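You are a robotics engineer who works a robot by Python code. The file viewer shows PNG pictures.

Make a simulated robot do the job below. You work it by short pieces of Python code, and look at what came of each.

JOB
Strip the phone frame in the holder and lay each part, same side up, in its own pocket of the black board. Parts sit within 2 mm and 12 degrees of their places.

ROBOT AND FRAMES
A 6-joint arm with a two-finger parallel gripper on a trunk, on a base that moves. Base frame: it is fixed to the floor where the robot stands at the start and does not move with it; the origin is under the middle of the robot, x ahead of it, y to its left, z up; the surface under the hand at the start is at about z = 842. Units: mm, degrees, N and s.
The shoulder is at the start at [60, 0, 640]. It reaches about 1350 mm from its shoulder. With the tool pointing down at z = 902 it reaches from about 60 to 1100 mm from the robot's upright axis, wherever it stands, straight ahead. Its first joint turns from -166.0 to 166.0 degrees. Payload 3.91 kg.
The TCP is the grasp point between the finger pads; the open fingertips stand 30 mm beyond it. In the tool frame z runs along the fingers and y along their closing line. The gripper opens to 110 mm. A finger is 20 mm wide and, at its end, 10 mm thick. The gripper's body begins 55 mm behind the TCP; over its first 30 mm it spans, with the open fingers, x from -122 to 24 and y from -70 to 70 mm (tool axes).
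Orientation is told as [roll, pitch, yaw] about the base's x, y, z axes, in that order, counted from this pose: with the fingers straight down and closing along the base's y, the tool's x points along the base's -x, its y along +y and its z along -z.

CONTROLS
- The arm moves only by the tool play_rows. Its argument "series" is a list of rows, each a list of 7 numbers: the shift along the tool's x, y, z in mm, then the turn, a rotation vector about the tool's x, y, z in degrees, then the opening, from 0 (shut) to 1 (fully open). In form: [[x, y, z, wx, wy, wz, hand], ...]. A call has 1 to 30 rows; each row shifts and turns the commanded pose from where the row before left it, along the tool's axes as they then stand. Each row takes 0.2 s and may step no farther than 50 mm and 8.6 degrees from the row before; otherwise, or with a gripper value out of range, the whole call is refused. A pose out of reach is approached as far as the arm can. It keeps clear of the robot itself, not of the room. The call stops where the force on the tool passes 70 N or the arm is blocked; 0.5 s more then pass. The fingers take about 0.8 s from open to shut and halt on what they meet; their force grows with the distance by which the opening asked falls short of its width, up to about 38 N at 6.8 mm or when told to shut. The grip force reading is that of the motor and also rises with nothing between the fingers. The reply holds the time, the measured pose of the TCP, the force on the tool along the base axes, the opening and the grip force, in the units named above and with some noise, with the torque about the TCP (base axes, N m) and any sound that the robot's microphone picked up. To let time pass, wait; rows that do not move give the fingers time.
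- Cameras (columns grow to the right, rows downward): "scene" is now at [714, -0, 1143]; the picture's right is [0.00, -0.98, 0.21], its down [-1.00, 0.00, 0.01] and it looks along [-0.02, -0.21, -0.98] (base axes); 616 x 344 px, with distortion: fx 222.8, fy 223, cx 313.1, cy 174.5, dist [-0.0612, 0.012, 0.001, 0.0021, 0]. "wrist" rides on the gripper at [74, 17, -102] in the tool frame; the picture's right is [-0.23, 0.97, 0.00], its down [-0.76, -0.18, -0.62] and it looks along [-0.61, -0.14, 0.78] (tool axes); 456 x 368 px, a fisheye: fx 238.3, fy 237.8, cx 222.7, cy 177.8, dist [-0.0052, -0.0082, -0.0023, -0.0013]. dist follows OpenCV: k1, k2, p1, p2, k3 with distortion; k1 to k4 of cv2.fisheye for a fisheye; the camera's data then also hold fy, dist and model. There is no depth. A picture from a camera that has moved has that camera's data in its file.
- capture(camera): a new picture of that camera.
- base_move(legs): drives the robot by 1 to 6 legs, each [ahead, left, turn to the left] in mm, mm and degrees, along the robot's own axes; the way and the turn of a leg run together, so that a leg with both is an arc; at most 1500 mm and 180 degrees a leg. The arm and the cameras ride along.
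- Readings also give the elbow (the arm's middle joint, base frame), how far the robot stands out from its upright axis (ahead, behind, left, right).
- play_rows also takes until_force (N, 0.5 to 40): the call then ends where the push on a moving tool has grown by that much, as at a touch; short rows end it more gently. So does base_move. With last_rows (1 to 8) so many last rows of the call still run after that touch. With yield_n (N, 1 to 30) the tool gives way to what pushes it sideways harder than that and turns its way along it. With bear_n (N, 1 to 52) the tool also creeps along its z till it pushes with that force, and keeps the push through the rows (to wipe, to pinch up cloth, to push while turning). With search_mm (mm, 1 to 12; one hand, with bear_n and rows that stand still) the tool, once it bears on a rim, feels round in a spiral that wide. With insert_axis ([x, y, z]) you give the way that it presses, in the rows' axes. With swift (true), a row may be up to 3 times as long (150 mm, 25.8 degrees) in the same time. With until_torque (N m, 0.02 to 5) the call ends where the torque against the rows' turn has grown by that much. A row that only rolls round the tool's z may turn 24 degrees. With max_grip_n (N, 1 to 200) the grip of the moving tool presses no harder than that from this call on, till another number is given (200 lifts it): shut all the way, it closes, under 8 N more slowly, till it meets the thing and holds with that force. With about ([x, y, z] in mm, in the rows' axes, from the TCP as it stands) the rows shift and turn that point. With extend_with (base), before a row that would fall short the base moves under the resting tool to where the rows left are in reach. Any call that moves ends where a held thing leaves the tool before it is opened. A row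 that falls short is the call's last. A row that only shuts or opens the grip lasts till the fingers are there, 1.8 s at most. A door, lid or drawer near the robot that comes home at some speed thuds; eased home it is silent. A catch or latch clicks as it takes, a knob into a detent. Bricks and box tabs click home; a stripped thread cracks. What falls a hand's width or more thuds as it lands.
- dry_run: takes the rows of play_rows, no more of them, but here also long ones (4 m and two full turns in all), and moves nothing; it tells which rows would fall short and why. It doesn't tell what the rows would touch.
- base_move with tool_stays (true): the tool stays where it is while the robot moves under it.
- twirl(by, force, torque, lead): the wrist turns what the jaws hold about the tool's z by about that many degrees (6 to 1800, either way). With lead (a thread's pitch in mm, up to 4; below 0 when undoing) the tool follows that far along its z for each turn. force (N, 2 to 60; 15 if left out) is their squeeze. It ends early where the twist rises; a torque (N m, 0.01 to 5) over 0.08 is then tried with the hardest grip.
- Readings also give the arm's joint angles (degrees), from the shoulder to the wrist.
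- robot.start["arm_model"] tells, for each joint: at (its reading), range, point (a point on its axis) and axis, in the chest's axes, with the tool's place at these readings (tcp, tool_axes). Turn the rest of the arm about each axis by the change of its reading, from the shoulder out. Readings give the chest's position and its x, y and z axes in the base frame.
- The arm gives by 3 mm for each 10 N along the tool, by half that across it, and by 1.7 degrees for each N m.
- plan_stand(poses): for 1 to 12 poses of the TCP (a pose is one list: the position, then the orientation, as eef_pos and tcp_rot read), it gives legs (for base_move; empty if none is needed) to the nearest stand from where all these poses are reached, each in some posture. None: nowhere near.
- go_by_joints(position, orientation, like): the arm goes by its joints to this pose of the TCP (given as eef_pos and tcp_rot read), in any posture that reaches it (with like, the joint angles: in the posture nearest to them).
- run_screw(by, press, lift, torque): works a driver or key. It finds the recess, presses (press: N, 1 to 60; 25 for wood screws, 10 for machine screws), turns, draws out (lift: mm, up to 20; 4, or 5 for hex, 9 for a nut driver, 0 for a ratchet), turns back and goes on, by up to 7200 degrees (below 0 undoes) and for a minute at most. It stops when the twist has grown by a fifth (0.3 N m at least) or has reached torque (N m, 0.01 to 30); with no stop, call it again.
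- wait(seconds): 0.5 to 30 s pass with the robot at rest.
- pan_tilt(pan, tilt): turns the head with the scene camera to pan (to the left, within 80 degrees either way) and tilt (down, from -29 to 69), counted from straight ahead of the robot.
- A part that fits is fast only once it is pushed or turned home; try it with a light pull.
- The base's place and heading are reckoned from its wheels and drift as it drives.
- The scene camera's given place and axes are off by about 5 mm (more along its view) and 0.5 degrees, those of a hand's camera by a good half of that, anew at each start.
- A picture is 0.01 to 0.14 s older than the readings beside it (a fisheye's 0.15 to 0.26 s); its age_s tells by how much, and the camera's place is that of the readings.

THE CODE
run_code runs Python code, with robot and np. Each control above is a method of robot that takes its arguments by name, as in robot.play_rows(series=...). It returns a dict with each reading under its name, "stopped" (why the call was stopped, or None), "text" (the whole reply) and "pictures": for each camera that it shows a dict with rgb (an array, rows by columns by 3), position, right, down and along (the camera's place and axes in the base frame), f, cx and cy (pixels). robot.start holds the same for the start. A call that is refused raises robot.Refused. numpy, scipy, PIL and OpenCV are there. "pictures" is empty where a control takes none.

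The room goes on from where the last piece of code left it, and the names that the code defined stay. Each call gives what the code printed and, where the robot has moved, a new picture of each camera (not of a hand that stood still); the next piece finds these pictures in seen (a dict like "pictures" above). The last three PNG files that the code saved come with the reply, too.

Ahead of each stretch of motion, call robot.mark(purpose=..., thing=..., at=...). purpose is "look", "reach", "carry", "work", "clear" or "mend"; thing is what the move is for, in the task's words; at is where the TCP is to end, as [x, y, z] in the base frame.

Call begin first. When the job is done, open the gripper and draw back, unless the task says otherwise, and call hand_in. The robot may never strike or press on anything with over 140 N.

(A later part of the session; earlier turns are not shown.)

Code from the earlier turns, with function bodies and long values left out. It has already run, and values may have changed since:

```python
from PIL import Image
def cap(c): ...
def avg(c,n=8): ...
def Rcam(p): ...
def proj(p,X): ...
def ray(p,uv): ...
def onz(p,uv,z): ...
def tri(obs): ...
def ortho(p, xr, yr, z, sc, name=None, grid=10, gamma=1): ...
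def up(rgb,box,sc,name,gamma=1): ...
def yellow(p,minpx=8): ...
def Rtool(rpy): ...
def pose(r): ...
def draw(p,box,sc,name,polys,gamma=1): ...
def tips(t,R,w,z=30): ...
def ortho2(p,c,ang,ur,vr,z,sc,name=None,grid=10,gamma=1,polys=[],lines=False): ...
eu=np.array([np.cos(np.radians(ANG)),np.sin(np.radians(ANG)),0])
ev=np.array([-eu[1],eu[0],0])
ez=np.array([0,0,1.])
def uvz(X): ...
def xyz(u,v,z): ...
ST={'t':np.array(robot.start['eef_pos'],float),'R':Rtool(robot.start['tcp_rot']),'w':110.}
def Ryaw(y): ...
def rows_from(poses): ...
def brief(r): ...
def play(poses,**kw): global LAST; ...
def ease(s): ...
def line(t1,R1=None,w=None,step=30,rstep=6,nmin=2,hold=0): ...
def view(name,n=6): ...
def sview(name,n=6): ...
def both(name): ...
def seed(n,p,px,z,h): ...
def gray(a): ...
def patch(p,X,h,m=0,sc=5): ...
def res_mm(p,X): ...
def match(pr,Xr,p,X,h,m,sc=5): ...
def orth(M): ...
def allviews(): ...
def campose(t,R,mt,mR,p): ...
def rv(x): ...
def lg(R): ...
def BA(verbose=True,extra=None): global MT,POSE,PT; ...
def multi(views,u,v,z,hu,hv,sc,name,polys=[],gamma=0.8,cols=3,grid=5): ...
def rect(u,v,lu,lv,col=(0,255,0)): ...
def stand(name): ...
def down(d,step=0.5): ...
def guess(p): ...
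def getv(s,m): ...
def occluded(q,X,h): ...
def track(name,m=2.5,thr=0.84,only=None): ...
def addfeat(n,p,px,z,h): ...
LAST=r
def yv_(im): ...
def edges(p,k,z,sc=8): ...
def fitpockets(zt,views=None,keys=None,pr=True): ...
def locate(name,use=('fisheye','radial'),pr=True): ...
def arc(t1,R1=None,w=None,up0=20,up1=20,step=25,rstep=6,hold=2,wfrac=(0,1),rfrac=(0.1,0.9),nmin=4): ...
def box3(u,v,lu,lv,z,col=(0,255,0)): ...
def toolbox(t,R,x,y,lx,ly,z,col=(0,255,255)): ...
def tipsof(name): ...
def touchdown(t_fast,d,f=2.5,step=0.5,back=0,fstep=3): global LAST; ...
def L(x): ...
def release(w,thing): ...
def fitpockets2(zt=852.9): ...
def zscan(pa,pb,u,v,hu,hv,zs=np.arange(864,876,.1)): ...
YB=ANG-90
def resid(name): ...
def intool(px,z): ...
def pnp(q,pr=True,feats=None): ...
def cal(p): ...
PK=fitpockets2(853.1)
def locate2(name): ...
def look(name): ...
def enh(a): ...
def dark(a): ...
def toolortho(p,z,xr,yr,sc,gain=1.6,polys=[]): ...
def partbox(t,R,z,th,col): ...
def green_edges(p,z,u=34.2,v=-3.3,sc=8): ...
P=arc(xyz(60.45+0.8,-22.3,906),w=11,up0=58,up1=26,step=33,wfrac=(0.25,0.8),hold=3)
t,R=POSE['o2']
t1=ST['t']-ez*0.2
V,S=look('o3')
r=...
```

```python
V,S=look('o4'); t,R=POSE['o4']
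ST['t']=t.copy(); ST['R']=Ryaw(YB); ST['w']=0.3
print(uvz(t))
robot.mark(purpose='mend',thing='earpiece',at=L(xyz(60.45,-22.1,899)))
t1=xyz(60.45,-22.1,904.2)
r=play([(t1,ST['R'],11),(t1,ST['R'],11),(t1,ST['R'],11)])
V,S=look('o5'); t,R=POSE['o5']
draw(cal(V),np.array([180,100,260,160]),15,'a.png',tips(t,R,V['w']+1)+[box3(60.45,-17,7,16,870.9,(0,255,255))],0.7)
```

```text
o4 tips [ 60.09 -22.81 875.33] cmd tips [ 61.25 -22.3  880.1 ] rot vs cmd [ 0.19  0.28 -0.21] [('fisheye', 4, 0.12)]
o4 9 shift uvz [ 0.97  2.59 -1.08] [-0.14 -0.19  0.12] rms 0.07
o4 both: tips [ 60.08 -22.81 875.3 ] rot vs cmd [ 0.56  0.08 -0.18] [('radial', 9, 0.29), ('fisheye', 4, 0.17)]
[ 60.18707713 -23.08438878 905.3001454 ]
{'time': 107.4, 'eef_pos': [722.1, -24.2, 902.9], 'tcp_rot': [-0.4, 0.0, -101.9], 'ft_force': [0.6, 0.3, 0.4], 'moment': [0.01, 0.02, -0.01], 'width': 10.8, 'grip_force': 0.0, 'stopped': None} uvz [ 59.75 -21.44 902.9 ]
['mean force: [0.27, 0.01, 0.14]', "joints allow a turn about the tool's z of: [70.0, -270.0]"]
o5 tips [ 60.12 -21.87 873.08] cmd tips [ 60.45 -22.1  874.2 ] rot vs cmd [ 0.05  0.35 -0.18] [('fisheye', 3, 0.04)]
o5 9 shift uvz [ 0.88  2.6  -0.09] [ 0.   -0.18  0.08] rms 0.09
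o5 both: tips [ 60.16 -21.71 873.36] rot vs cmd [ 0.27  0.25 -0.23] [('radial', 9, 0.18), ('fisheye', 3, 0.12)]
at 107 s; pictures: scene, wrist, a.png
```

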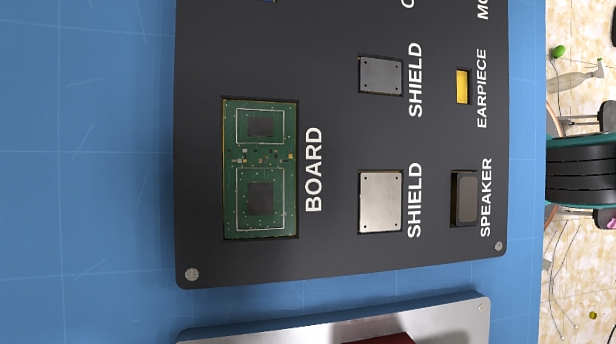

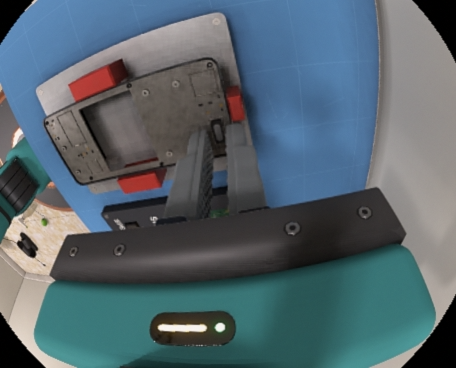

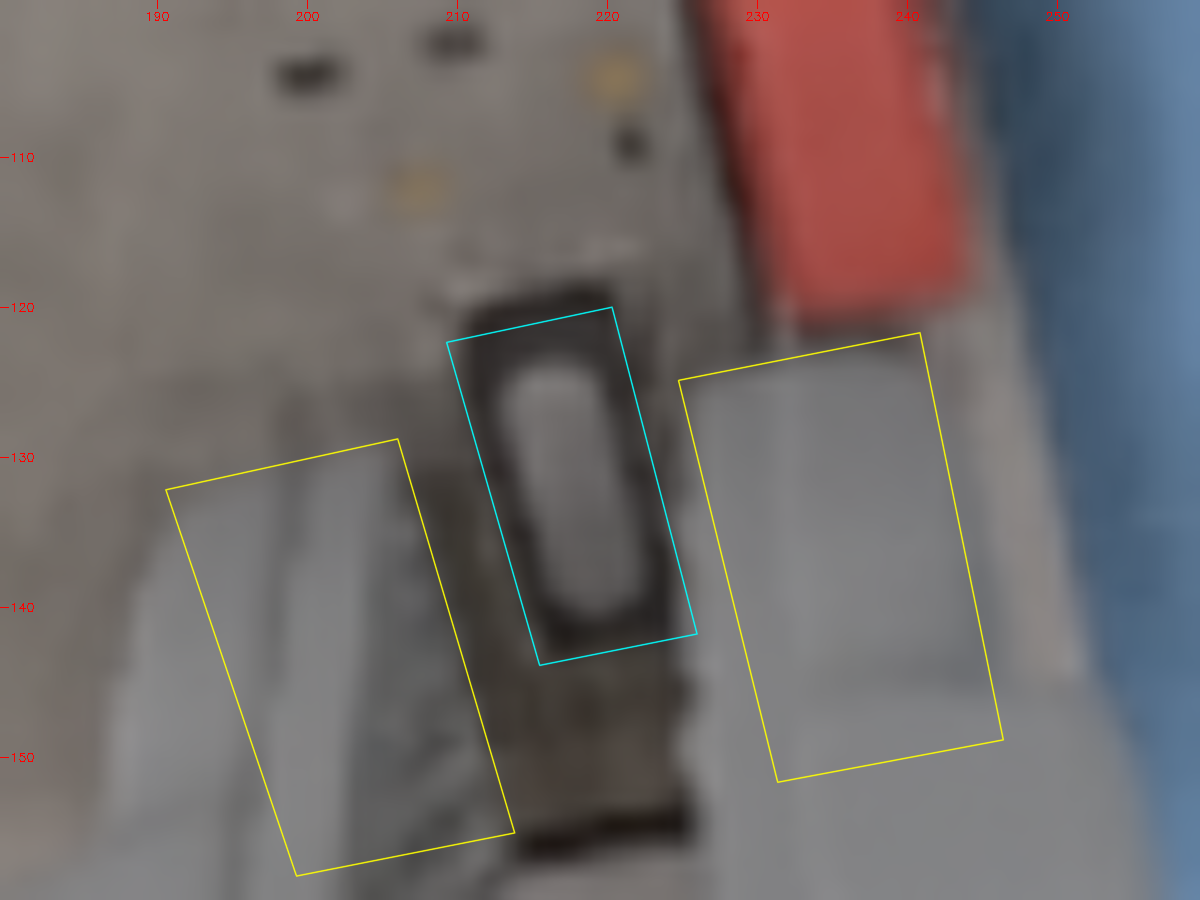

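```python
r=touchdown(ST['t']+0.35*eu-0.3*ev-ez*2.5,4.0,f=3)
t1=ST['t']-ez*0.3
r=play([(t1,ST['R'],ST['w']),(t1,ST['R'],0)],max_grip_n=26)
V,S=look('o6'); t,R=POSE['o6']
draw(cal(V),np.array([180,100,260,160]),15,'a.png',[box3(60.45,-17,7,16,870.9,(0,255,255))],0.7)
```

```text
{'time': 109.8, 'eef_pos': [722.8, -24.8, 898.7], 'tcp_rot': [-0.4, 0.0, -101.9], 'ft_force': [-0.4, -0.2, 1.3], 'moment': [-0.01, -0.03, 0.07], 'width': 10.8, 'grip_force': 0.1, 'stopped': "stopped in row 9: the force on the tool changed by as much as was asked; the commanded pose now lies on the row's line, as far along as the tool got"} uvz [ 60.55 -21.88 898.7 ]
["joints allow a turn about the tool's z of: [70.0, -270.0]", "stopped in row 9: the force on the tool changed by as much as was asked; the commanded pose now lies on the row's line, as far along as the tool got"]
rows z [901.7, 901.2, 900.7, 900.2, 899.7, 899.2, 898.7, 898.2, 897.7]
{'time': 110.4, 'eef_pos': [722.3, -24.7, 898.8], 'tcp_rot': [-0.5, 0.0, -101.9], 'ft_force': [-2.7, 0.5, 1.6], 'moment': [0.01, 0.05, 0.04], 'width': 6.0, 'grip_force': 25.8, 'stopped': None} uvz [ 60.04 -21.88 898.8 ]
["joints allow a turn about the tool's z of: [70.0, -270.0]"]
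o6 tips [ 60.36 -22.52 869.17] cmd tips [ 60.8 -22.4 868.4] rot vs cmd [ 0.04  0.44 -0.22] [('fisheye', 5, 0.09)]
o6 9 shift uvz [0.95 2.52 0.31] [-0.   -0.2   0.14] rms 0.09
o6 both: tips [ 60.46 -22.33 869.55] rot vs cmd [ 0.13  0.35 -0.2 ] [('radial', 9, 0.14), ('fisheye', 5, 0.1)]
at 110 s; pictures: scene, wrist, a.png
```

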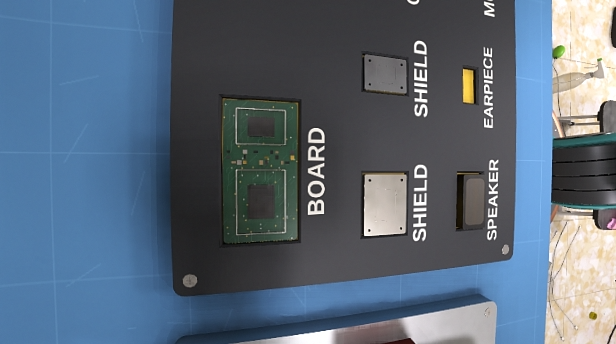

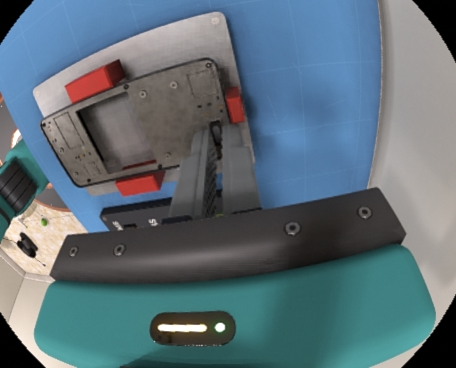

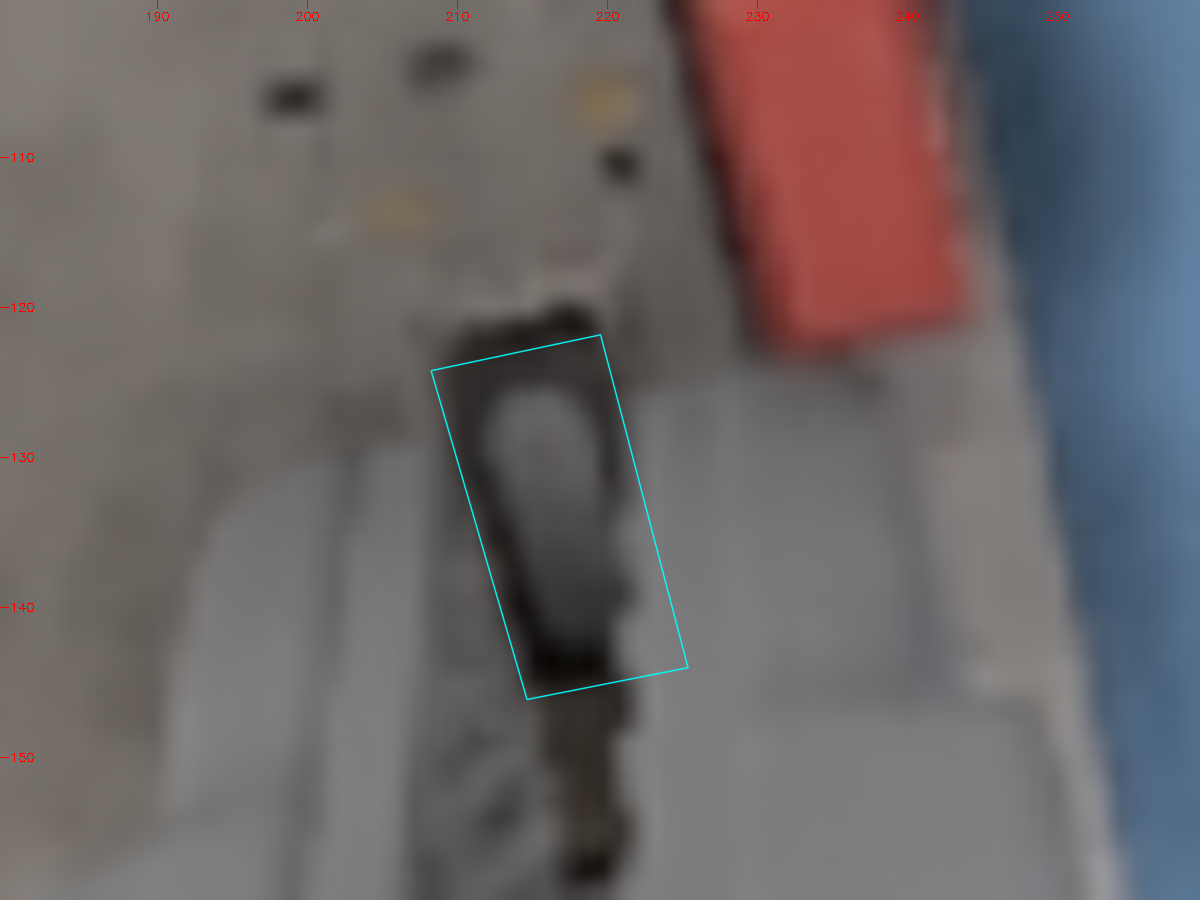

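```python
t0=ST['t'].copy()-0.3*eu
robot.mark(purpose='work',thing='earpiece',at=L(t0+ez*4))
r=play([(t0+ez*z,ST['R'],0) for z in (0.6,1.2,1.8,2.4,3.0,3.6,4.2,4.2,4.2)])
V2=avg('wrist',8)
Image.fromarray(np.hstack([up(v['rgb'],(190,105,245,160),14,None,0.6) for v in (V,V2)])).save('a.png')
```

```text
{'time': 112.1, 'eef_pos': [722.1, -24.4, 902.3], 'tcp_rot': [-0.5, 0.0, -101.9], 'ft_force': [-0.3, 0.0, -0.7], 'moment': [0.0, -0.03, -0.01], 'width': 0.0, 'grip_force': 0.1, 'stopped': 'stopped in row 7: the held thing left the tool; the commanded pose is now the measured one'} uvz [ 59.79 -21.63 902.3 ]
["joints allow a turn about the tool's z of: [70.0, -270.0]", 'stopped in row 7: the held thing left the tool; the commanded pose is now the measured one']
at 112 s; pictures: scene, wrist, a.png
```

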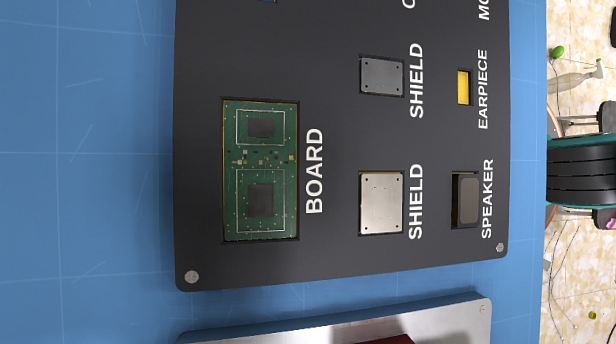

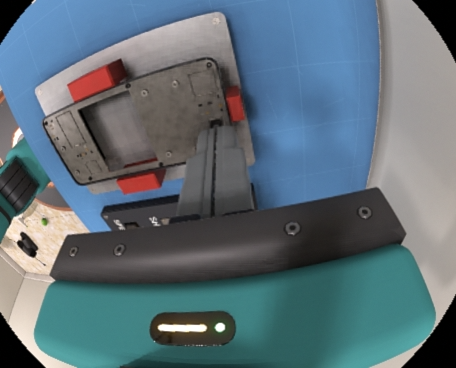

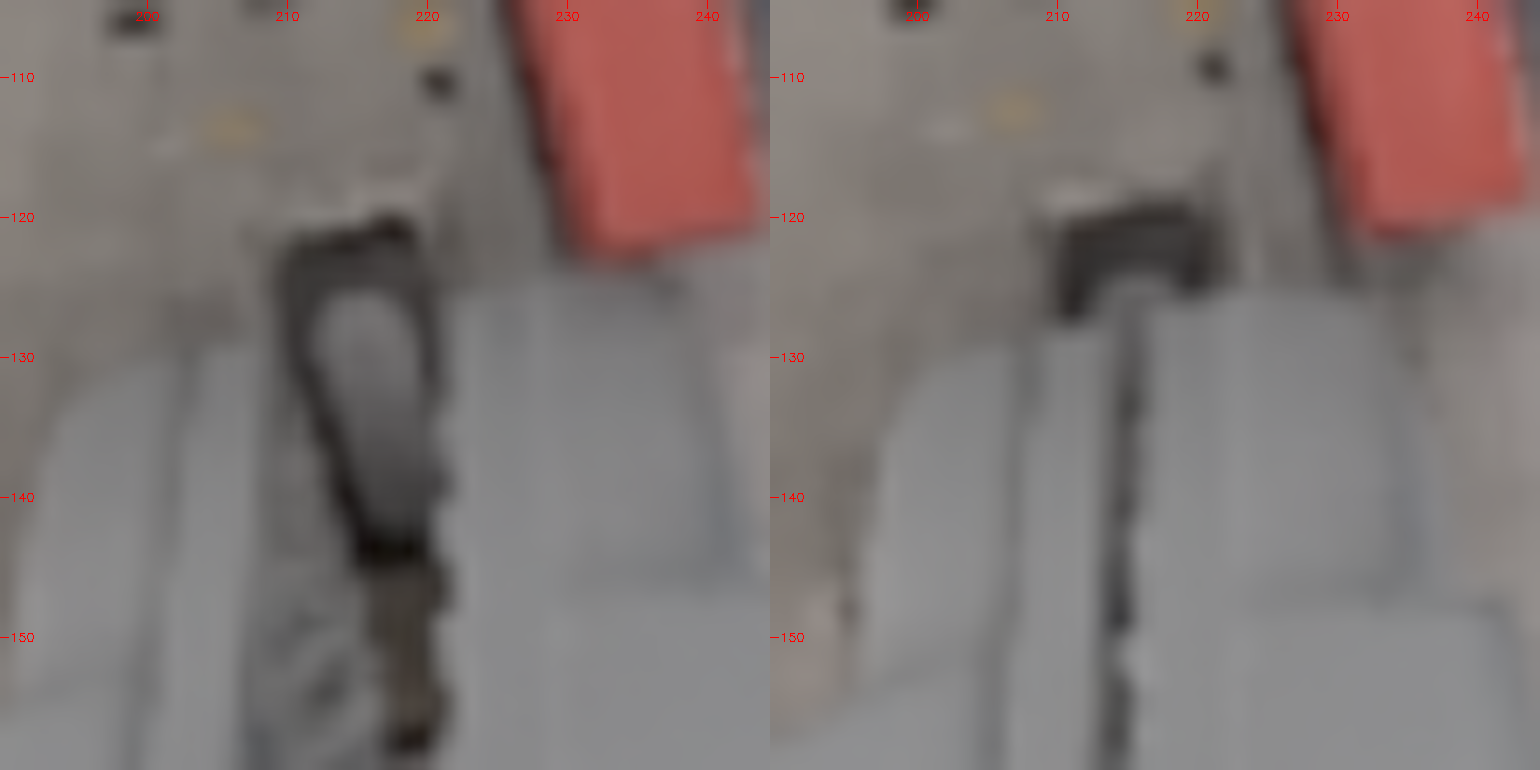

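```python
print(LAST['text'])
pairs=[('a5','c3'),('a3','c2'),('a6','c4'),('a2','c1')]
for n,a in [('mesh',(60.4,-17,2.6,6.6)),('mesh end',(60.4,-11.3,1.5,1.0)),('body +v end',(60.4,-9.2,2.0,.7)),('body -v end',(60.4,-24.9,2.0,.7)),('body +u',(63.8,-17,.6,5)),('body -u',(57,-17,.6,5)),('smd',(57,2.3,4,2)),('pcb',(46,19,1,2.5)),('rim top',(70.6,-20,.6,5)),('rimR',(55,-35.3,5,.6))]:
    print(n,[zscan(getv(x,'radial'),getv(y,'radial'),*a,zs=np.arange(865,873,.1)) for x,y in pairs])
multi([getv(n,'radial') for n in ('a3','a5','c2','c3')],62,-19,870.5,11,18,21,'a.png',[],cols=2,gamma=.6,grid=2)
up(getv('k2','fisheye')['rgb']*1.5,(212,160,245,200),22,'b.png',0.7)
up(getv('e3','fisheye')['rgb'],(350,60,400,135),14,'c.png',0.7)
```

```text
time: 112.1
eef_pos: [722.1, -24.4, 902.3]
tcp_rot: [-0.5, 0.0, -101.9]
ft_force: [-0.3, 0.0, -0.7]
moment: [0.0, -0.03, -0.01]
width: 0.0
grip_force: 0.1
joint angles: [2.2, 7.5, 0.0, 99.1, 0.1, 73.7, 99.7]
elbow: [182.1, -4.6, 1223.3]
joints allow a turn about the tool's z of: [70.0, -270.0]
robot x, y, heading: [1.0, -0.8, 0.0]
stands out: [783.0, 305.0, 305.0, 305.0]
chest position: [62.6, -0.2, 640.8]
chest axes: [[1.0, 0.0, -0.0036], [0.0, 1.0, 0.0001], [0.0036, -0.0001, 1.0]]
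head pan, tilt: [-11.9, 0.8]
stopped in row 7: the held thing left the tool; the commanded pose is now the measured one
mesh [(870.7, np.float64(0.97)), (870.7, np.float64(0.97)), (870.6, np.float64(0.98)), (870.7, np.float64(0.98))]
mesh end [(870.6, np.float64(0.99)), (870.6, np.float64(1.0)), (870.6, np.float64(0.99)), (870.5, np.float64(0.99))]
body +v end [(868.3, np.float64(0.98)), (871.1, np.float64(0.71)), (867.0, np.float64(0.71)), (870.5, np.float64(0.95))]
body -v end [(870.6, np.float64(0.86)), (870.1, np.float64(0.73)), (869.3, np.float64(0.93)), (868.3, np.float64(0.89))]
body +u [(872.9, np.float64(0.59)), (872.9, np.float64(0.47)), (872.5, np.float64(0.78)), (872.9, np.float64(0.84))]
body -u [(869.9, np.float64(0.89)), (869.7, np.float64(0.88)), (870.9, np.float64(0.77)), (869.4, np.float64(0.41))]
smd [(866.8, np.float64(0.94)), (866.7, np.float64(0.95)), (866.8, np.float64(0.97)), (866.9, np.float64(0.96))]
pcb [(869.9, np.float64(0.91)), (870.0, np.float64(0.9)), (870.0, np.float64(0.89)), (869.9, np.float64(0.88))]
rim top [(868.2, np.float64(0.89)), (868.3, np.float64(0.9)), (868.6, np.float64(0.93)), (867.9, np.float64(0.91))]
rimR [(866.1, np.float64(0.9)), (866.1, np.float64(0.89)), (866.4, np.float64(0.92)), (865.1, np.float64(0.81))]
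at 112 s; pictures: a.png, b.png, c.png
```

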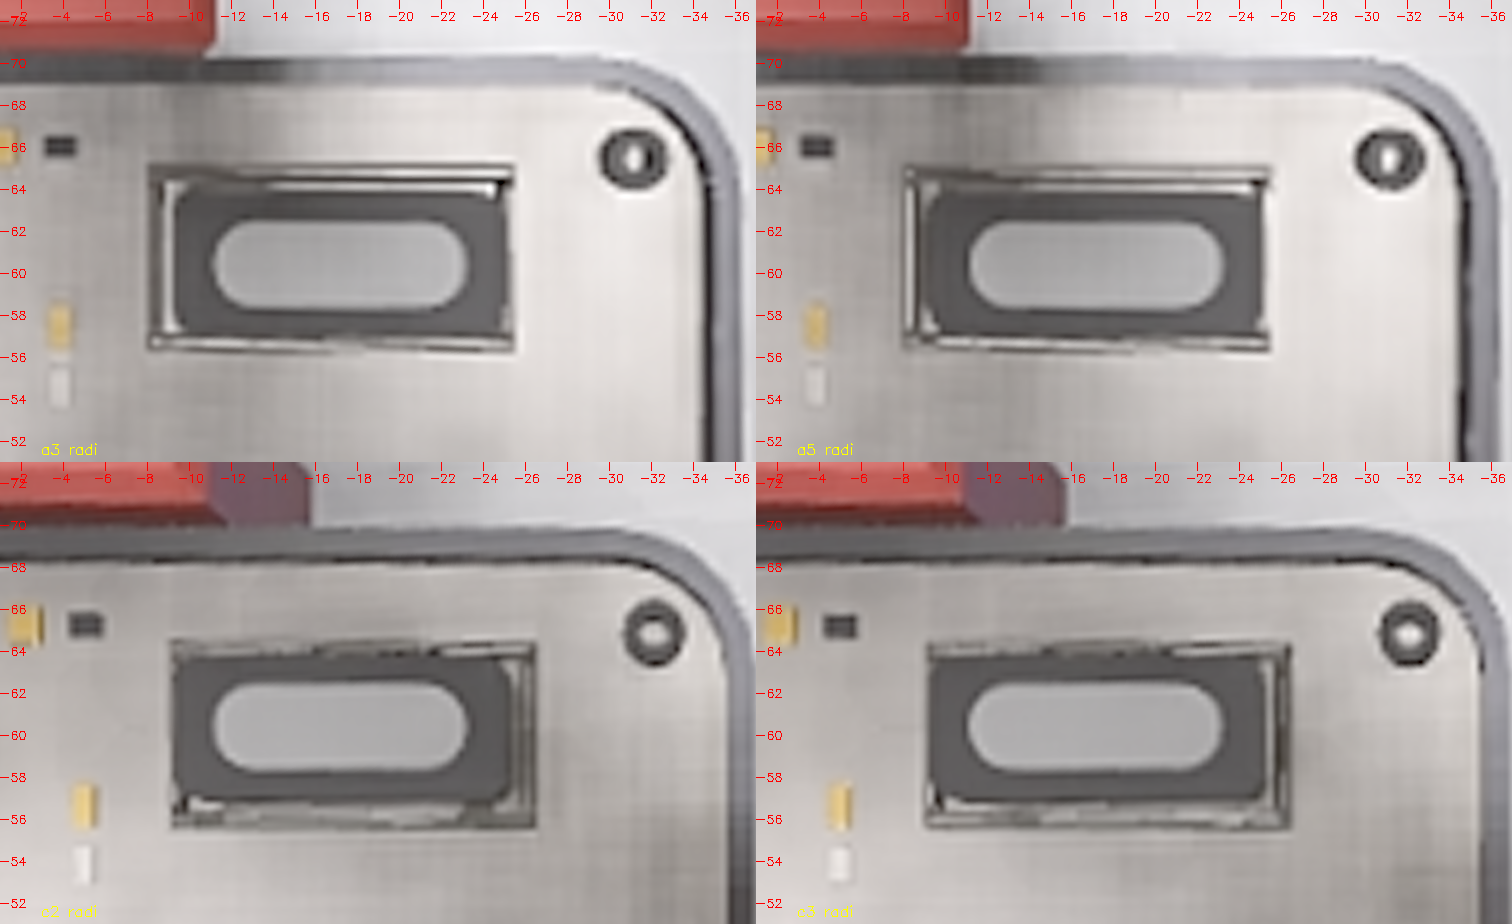

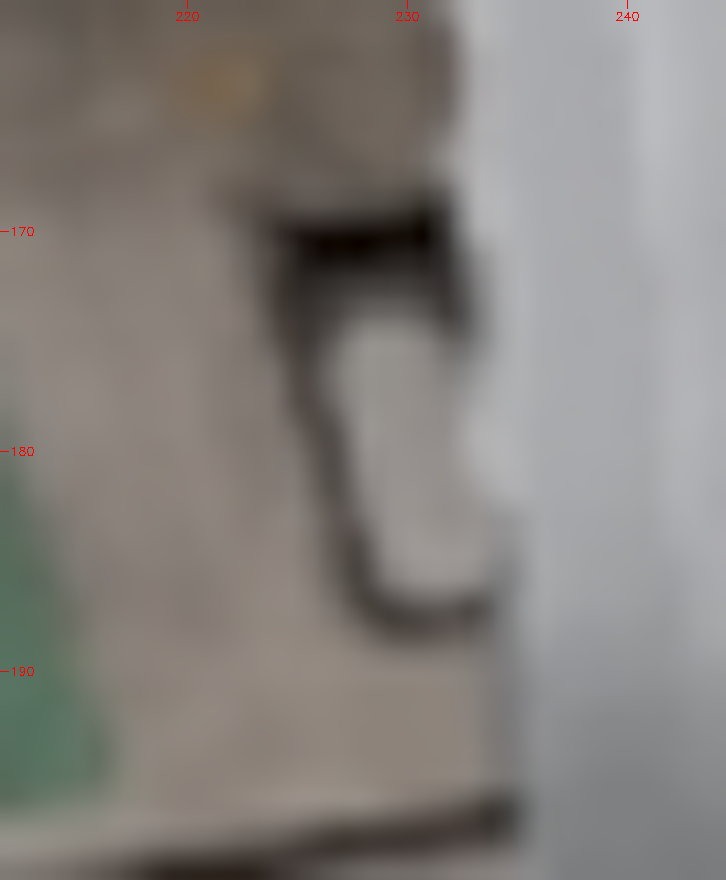

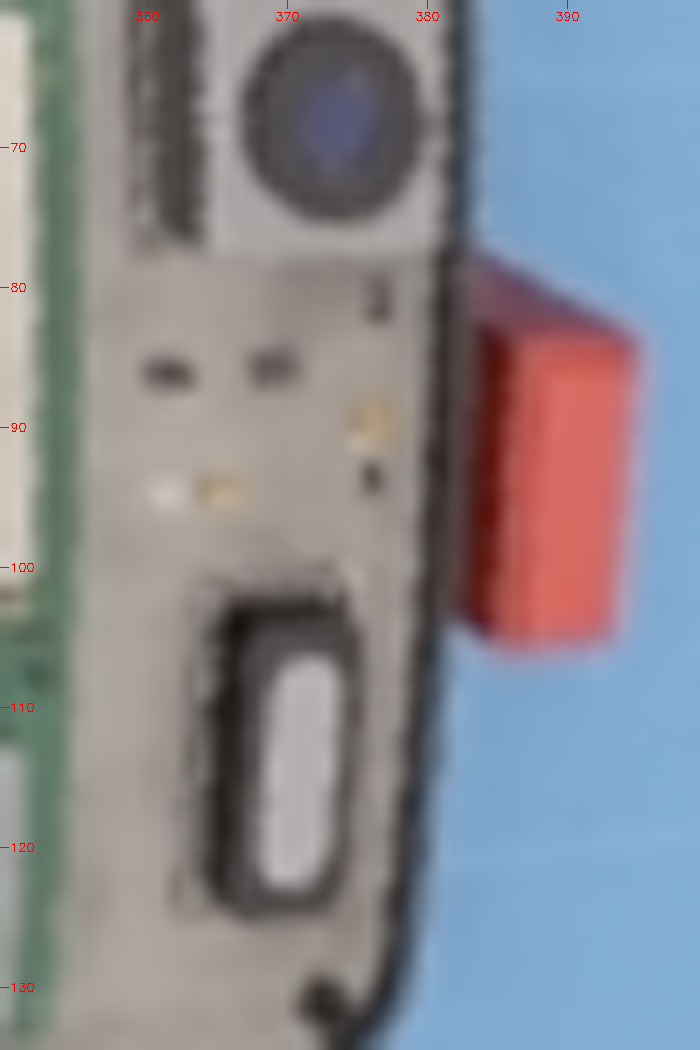

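```python
for n in ('o1','o2','o6'):
    pass
multi([getv('o1','fisheye'),getv('o2','fisheye'),getv('o4','fisheye')],45,-3,868.7,30,36,8,'a.png',[],cols=3,gamma=.8,grid=5)
for n in ('a4','c2','e2','k2','o2','o6','b2','d2','f3','h2','j2','n2'):
    q=getv(n,'fisheye'); print(n,tipsof(n).round(2),'eef z',q['t'][2]-30)
```

```text
a4 [-44.05  12.85 869.76] eef z 869.7
c2 [-60.54 -11.3  870.84] eef z 871.1
e2 [-42.99 -19.56 869.21] eef z 869.5
k2 [ 60.2   17.34 871.05] eef z 871.7
o2 [ 60.33 -22.86 869.53] eef z 869.8
o6 [ 60.46 -22.33 869.55] eef z 868.8
b2 [ -54.71 -116.6   853.92] eef z 853.3
d2 [  43.1  -216.65  853.53] eef z 853.3
f3 [ -55.23 -223.44  854.03] eef z 854.3
h2 [  -8.92 -173.26  853.71] eef z 853.7
j2 [  -8.94 -127.21  853.54] eef z 852.9
n2 [  43.29 -125.25  853.94] eef z 854.5
at 112 s; pictures: a.png
```

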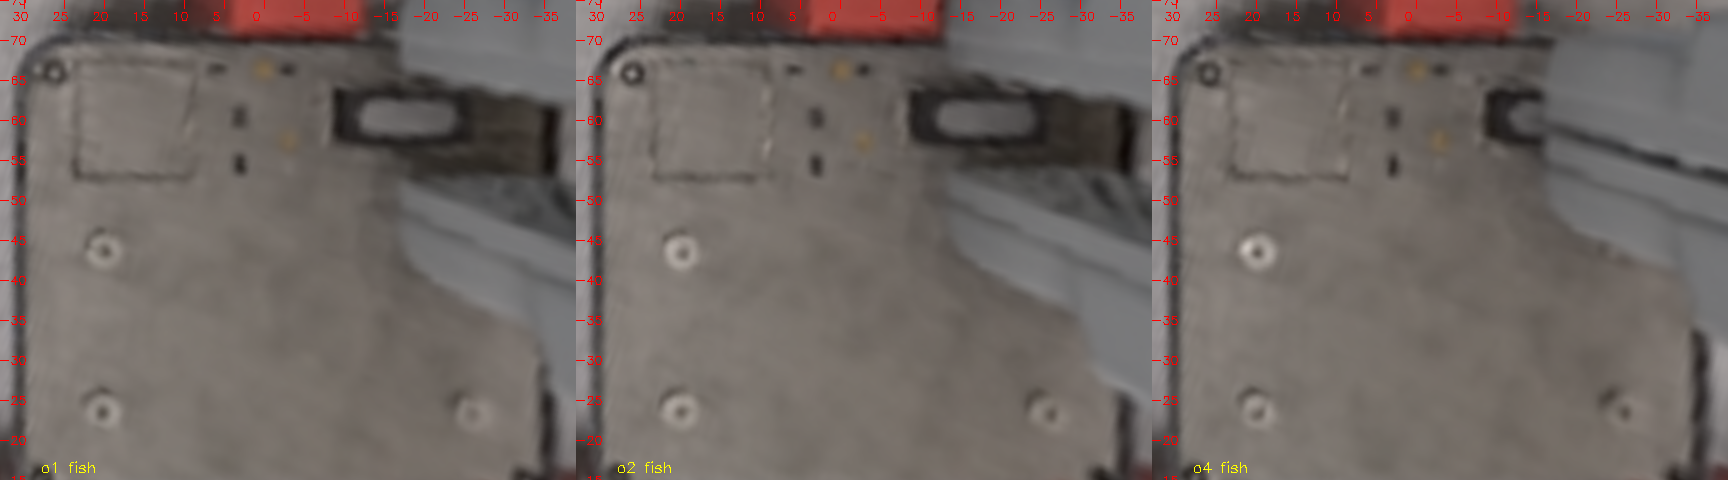

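```python
V,S=look('o7'); t,R=POSE['o7']; print(lg(R@Ryaw(YB).T))
ST['t']=t.copy(); ST['R']=Ryaw(YB); ST['w']=0
robot.mark(purpose='mend',thing='earpiece',at=L(xyz(60.5,-22.3,898.2)))
t1=xyz(60.5,-22.3,ST['t'][2]); t2=xyz(60.5,-22.3,900.2)
r=play([(ST['t'],ST['R'],11.2),(0.5*(t1+t2),ST['R'],11.2),(t2,ST['R'],11.2),(t2,ST['R'],11.2),(t2,ST['R'],11.2)])
V,S=look('o8'); t,R=POSE['o8']
draw(cal(V),np.array([180,100,260,160]),15,'a.png',tips(t,R,V['w']+1)+[box3(60.45,-17,7,16,870.5,(0,255,255))],0.7)
```

```text
o7 tips [ 60.3  -22.11 872.27] cmd tips [ 60.5 -22.4 872.6] rot vs cmd [ 0.01  0.35 -0.18] [('fisheye', 4, 0.1)]
o7 9 shift uvz [ 0.92  2.3  -0.09] [ 0.02 -0.09  0.08] rms 0.08
o7 both: tips [ 60.31 -22.11 872.26] rot vs cmd [ 0.11  0.37 -0.2 ] [('radial', 9, 0.11), ('fisheye', 4, 0.11)]
[ 0.10537481  0.37332181 -0.20322948]
{'time': 113.5, 'eef_pos': [722.2, -26.2, 899.3], 'tcp_rot': [-0.5, -0.1, -101.9], 'ft_force': [0.0, 0.8, 0.5], 'moment': [-0.04, -0.01, -0.01], 'width': 11.1, 'grip_force': 0.1, 'stopped': None} uvz [ 60.25 -23.37 899.3 ]
['mean force: [0.04, 0.06, 0.45]', "joints allow a turn about the tool's z of: [70.0, -270.0]"]
o8 tips [ 60.01 -22.31 869.8 ] cmd tips [ 60.5 -22.3 870.2] rot vs cmd [ 0.06  0.64 -0.25] [('fisheye', 4, 0.14)]
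o8 9 shift uvz [ 0.9   2.67 -0.03] [-0.03 -0.32  0.14] rms 0.08
o8 both: tips [ 60.12 -22.06 870.23] rot vs cmd [ 0.33  0.42 -0.22] [('radial', 9, 0.18), ('fisheye', 4, 0.13)]
at 114 s; pictures: scene, wrist, a.png
```

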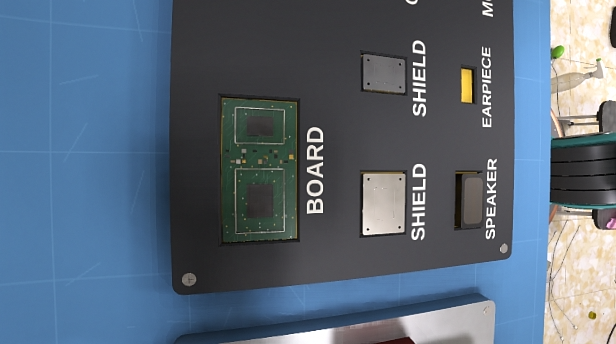

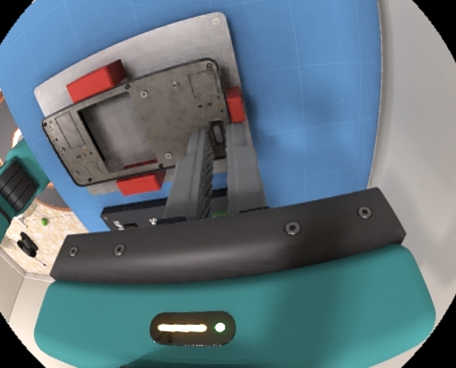

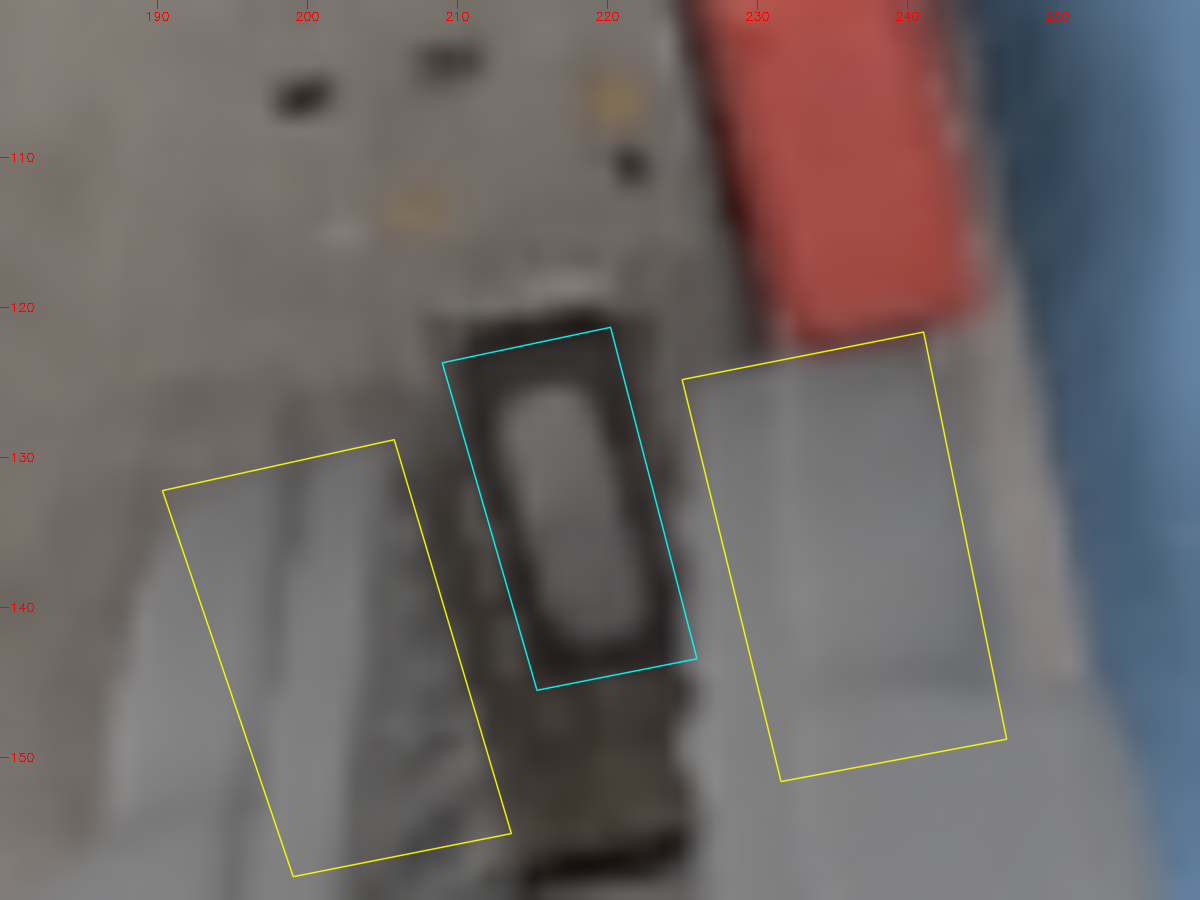

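```python
Rv=Ryaw(YB)
def tilted(u,v,z,phi):
    R=rv(-phi*ev)@Rv; return (xyz(u,v,z)-R[:,2]*30,R)
p0=tilted(61.05,-22.3,870.2,0)
r=play([p0+(11.2,),p0+(8.0,)])
P=[tilted(61.05+.1*f,-22.3,870.2-0.7*f,5*f)+(8.0,) for f in (.2,.5,.8,1,1)]+[tilted(61.15,-22.3,z,5)+(8.0,) for z in np.arange(869.1,866.8,-.4)]
r=play(P,until_force=3)
V,S=look('o9'); t,R=POSE['o9']; print(lg(R@Rv.T))
draw(cal(V),np.array([180,100,260,160]),15,'a.png',tips(t,R,V['w']+1)+[box3(60.45,-17,7,16,870.5,(0,255,255))],0.7)
```

```text
{'time': 114.4, 'eef_pos': [723.8, -24.9, 899.3], 'tcp_rot': [-0.7, 0.0, -101.9], 'ft_force': [-0.5, 0.1, -1.0], 'moment': [-0.01, 0.02, 0.02], 'width': 8.3, 'grip_force': 0.0, 'stopped': None} uvz [ 61.55 -21.77 899.3 ]
["joints allow a turn about the tool's z of: [70.0, -270.0]"]
{'time': 117.1, 'eef_pos': [720.1, -25.1, 899.8], 'tcp_rot': [4.7, -0.1, -101.8], 'ft_force': [0.6, 0.5, 2.1], 'moment': [-0.01, -0.07, 0.02], 'width': 8.3, 'grip_force': 0.1, 'stopped': "stopped in row 11: the force on the tool changed by as much as was asked; the commanded pose now lies on the row's line, as far along as the tool got"} uvz [ 57.97 -22.73 899.8 ]
["joints allow a turn about the tool's z of: [70.0, -270.0]", "stopped in row 11: the force on the tool changed by as much as was asked; the commanded pose now lies on the row's line, as far along as the tool got"]
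o9 tips [ 60.97 -22.76 869.29] cmd tips [ 61.15 -22.3  867.1 ] rot vs cmd [-0.09  0.14 -0.08] [('fisheye', 4, 0.16)]
o9 9 shift uvz [ 0.88  2.1  -0.62] [0.04 0.05 0.02] rms 0.09
o9 both: tips [ 60.89 -22.96 868.74] rot vs cmd [ 0.04  0.31 -0.17] [('radial', 9, 0.13), ('fisheye', 4, 0.15)]
[-0.99398065 -4.5793637  -0.16628507]
at 117 s; pictures: scene, wrist, a.png
```

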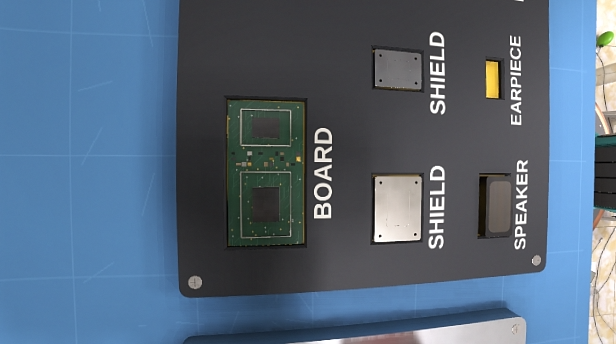

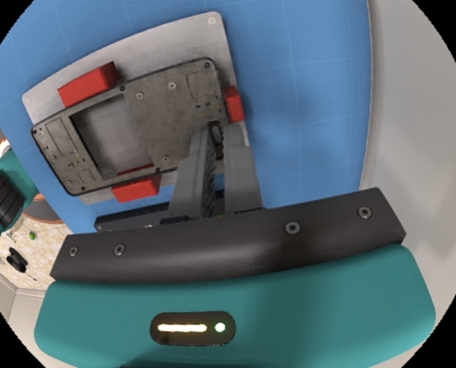

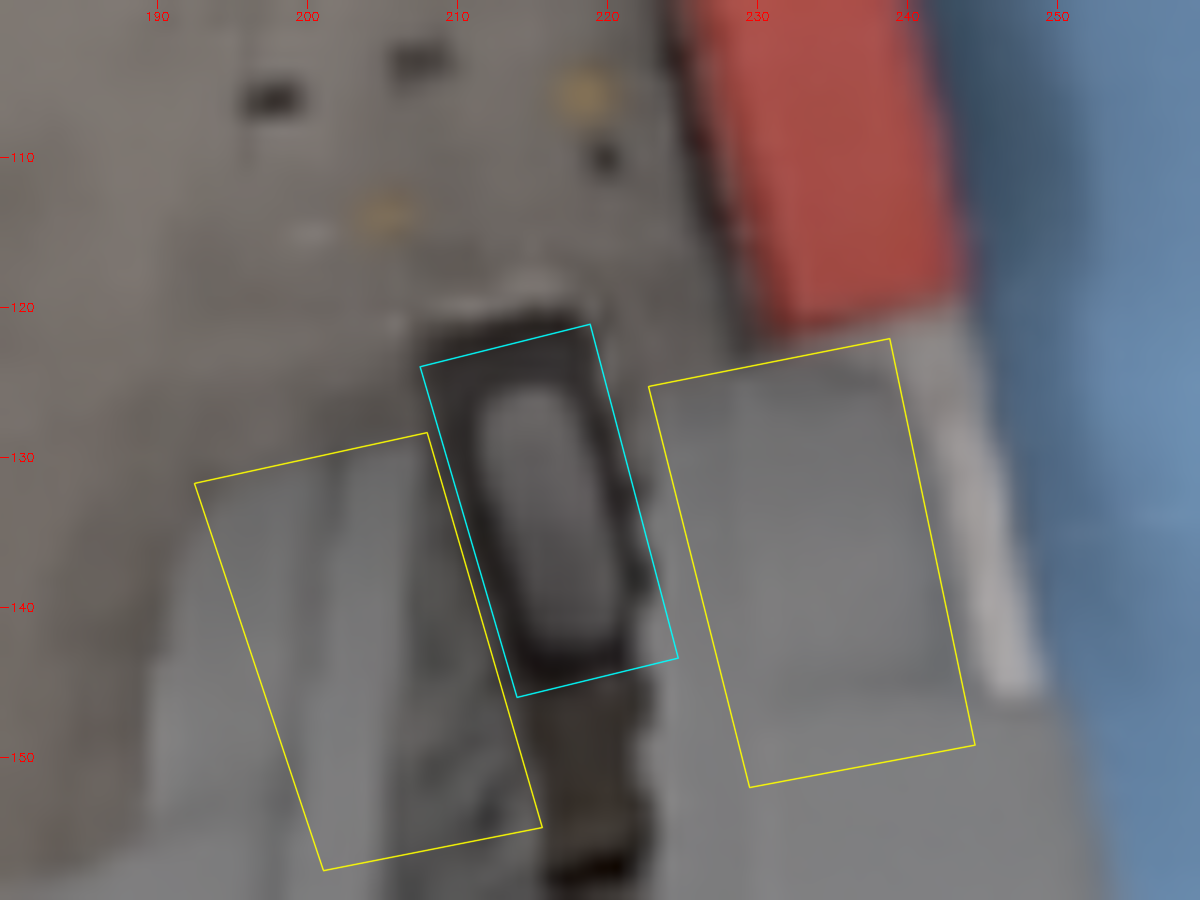

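```python
ST['t']=tilted(61.15,-22.3,868.7,5)[0]
t1=ST['t']-0.3*eu
r=play([(t1,ST['R'],8.0),(t1,ST['R'],0)],max_grip_n=32)
Va=avg('wrist',6)
robot.mark(purpose='work',thing='earpiece',at=L(t1+ez*4))
t2=t1+ez*1.5
r=play([(t2,ST['R'],0)]*4)
V,S=look('o10')
Image.fromarray(np.hstack([up(v['rgb'],(190,105,245,160),14,None,0.6) for v in (Va,V)])).save('a.png')
```

```text
{'time': 117.9, 'eef_pos': [719.7, -25.0, 899.9], 'tcp_rot': [4.3, 0.0, -101.9], 'ft_force': [-0.3, -0.7, 1.9], 'moment': [-0.03, 0.0, 0.01], 'width': 6.0, 'grip_force': 37.4, 'stopped': None} uvz [ 57.56 -22.71 899.9 ]
["joints allow a turn about the tool's z of: [70.0, -270.0]"]
{'time': 118.8, 'eef_pos': [719.7, -25.0, 900.0], 'tcp_rot': [4.3, -0.1, -101.9], 'ft_force': [0.2, -1.0, -2.7], 'moment': [-0.01, -0.03, 0.02], 'width': 6.0, 'grip_force': 36.9, 'stopped': None} uvz [ 57.56 -22.71 900.  ]
['mean force: [0.04, -0.37, -1.29]', "joints allow a turn about the tool's z of: [70.0, -270.0]"]
o10 tips [ 60.52 -22.82 869.21] cmd tips [ 60.85 -22.3  870.2 ] rot vs cmd [-0.06  0.47 -0.07] [('fisheye', 5, 0.13)]
o10 9 shift uvz [ 0.81  2.18 -0.47] [-0.06 -0.11  0.01] rms 0.08
o10 both: tips [ 60.44 -22.97 868.84] rot vs cmd [ 0.04  0.53 -0.15] [('radial', 9, 0.11), ('fisheye', 5, 0.13)]
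at 119 s; pictures: scene, wrist, a.png
```

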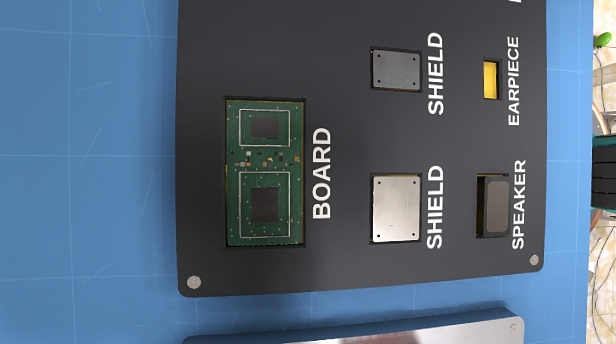

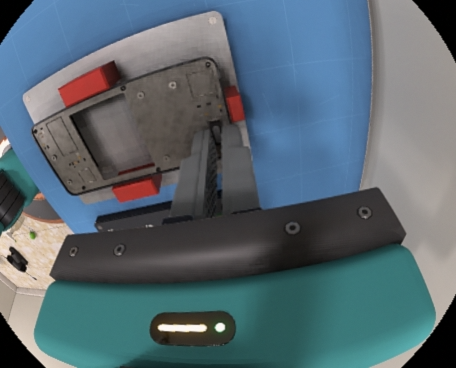

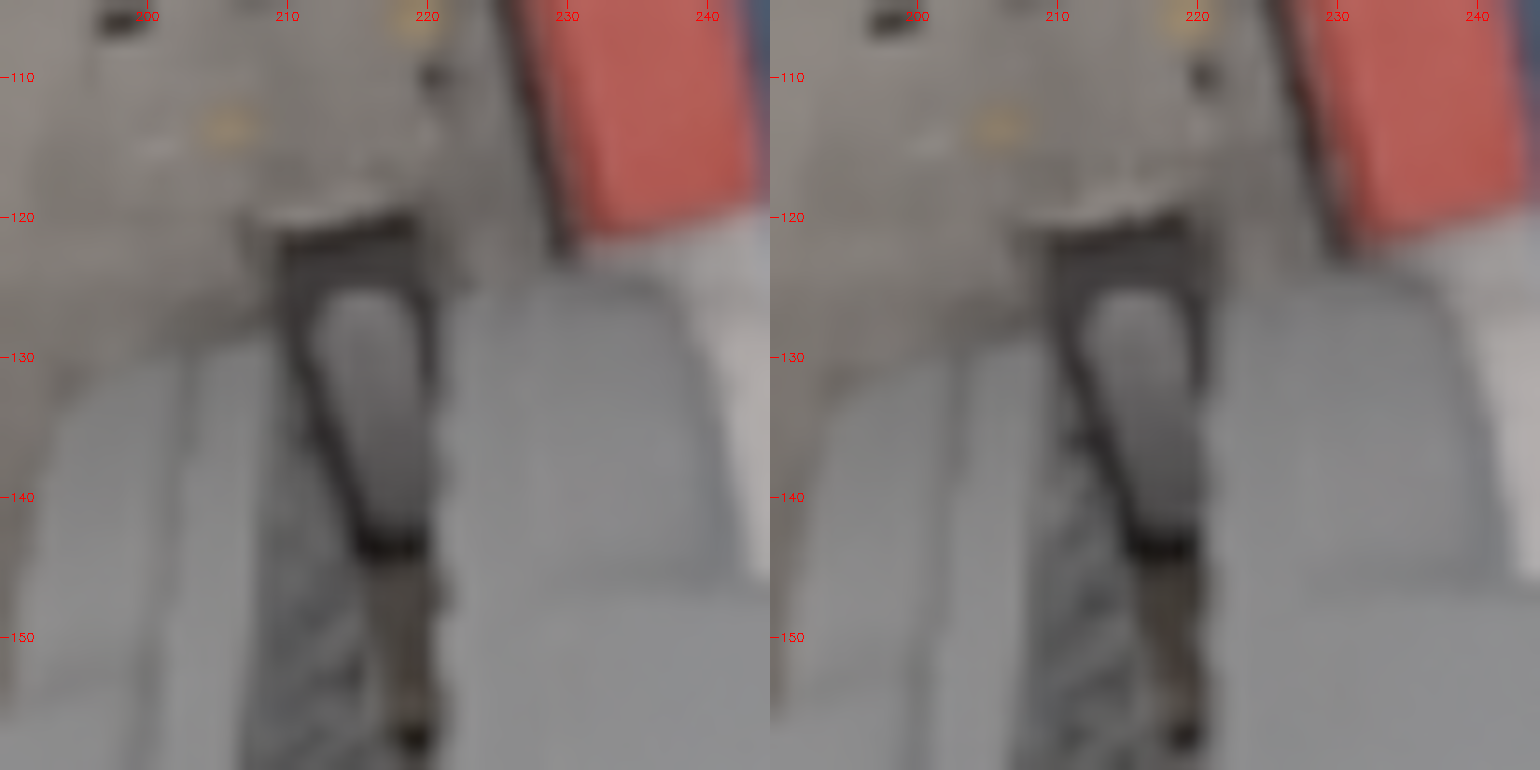

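```python
t2=ST['t']+ez*1.0
r=play([(t2,ST['R'],0)]*3)
V2,S=look('o11')
Image.fromarray(np.hstack([up(v['rgb'],(190,105,245,160),14,None,0.6) for v in (V,V2)])).save('a.png')
```

```text
{'time': 119.6, 'eef_pos': [720.7, -26.2, 900.0], 'tcp_rot': [4.3, 0.0, -101.9], 'ft_force': [-0.5, -0.1, -0.6], 'moment': [-0.02, 0.01, -0.01], 'width': 6.0, 'grip_force': 36.8, 'stopped': None} uvz [ 58.78 -23.68 900.  ]
['mean force: [0.24, -0.07, 0.09]', "joints allow a turn about the tool's z of: [70.0, -270.0]", 'heard: pop']
o11 tips [ 60.99 -22.74 870.18] cmd tips [ 60.85 -22.3  871.2 ] rot vs cmd [ 0.14  0.71 -0.2 ] [('fisheye', 5, 0.19)]
o11 9 shift uvz [0.93 2.48 0.48] [-0.18 -0.37  0.15] rms 0.07
o11 both: tips [ 61.07 -22.55 870.6 ] rot vs cmd [ 0.09  0.54 -0.11] [('radial', 9, 0.09), ('fisheye', 5, 0.17)]
at 120 s; pictures: scene, wrist, a.png
```

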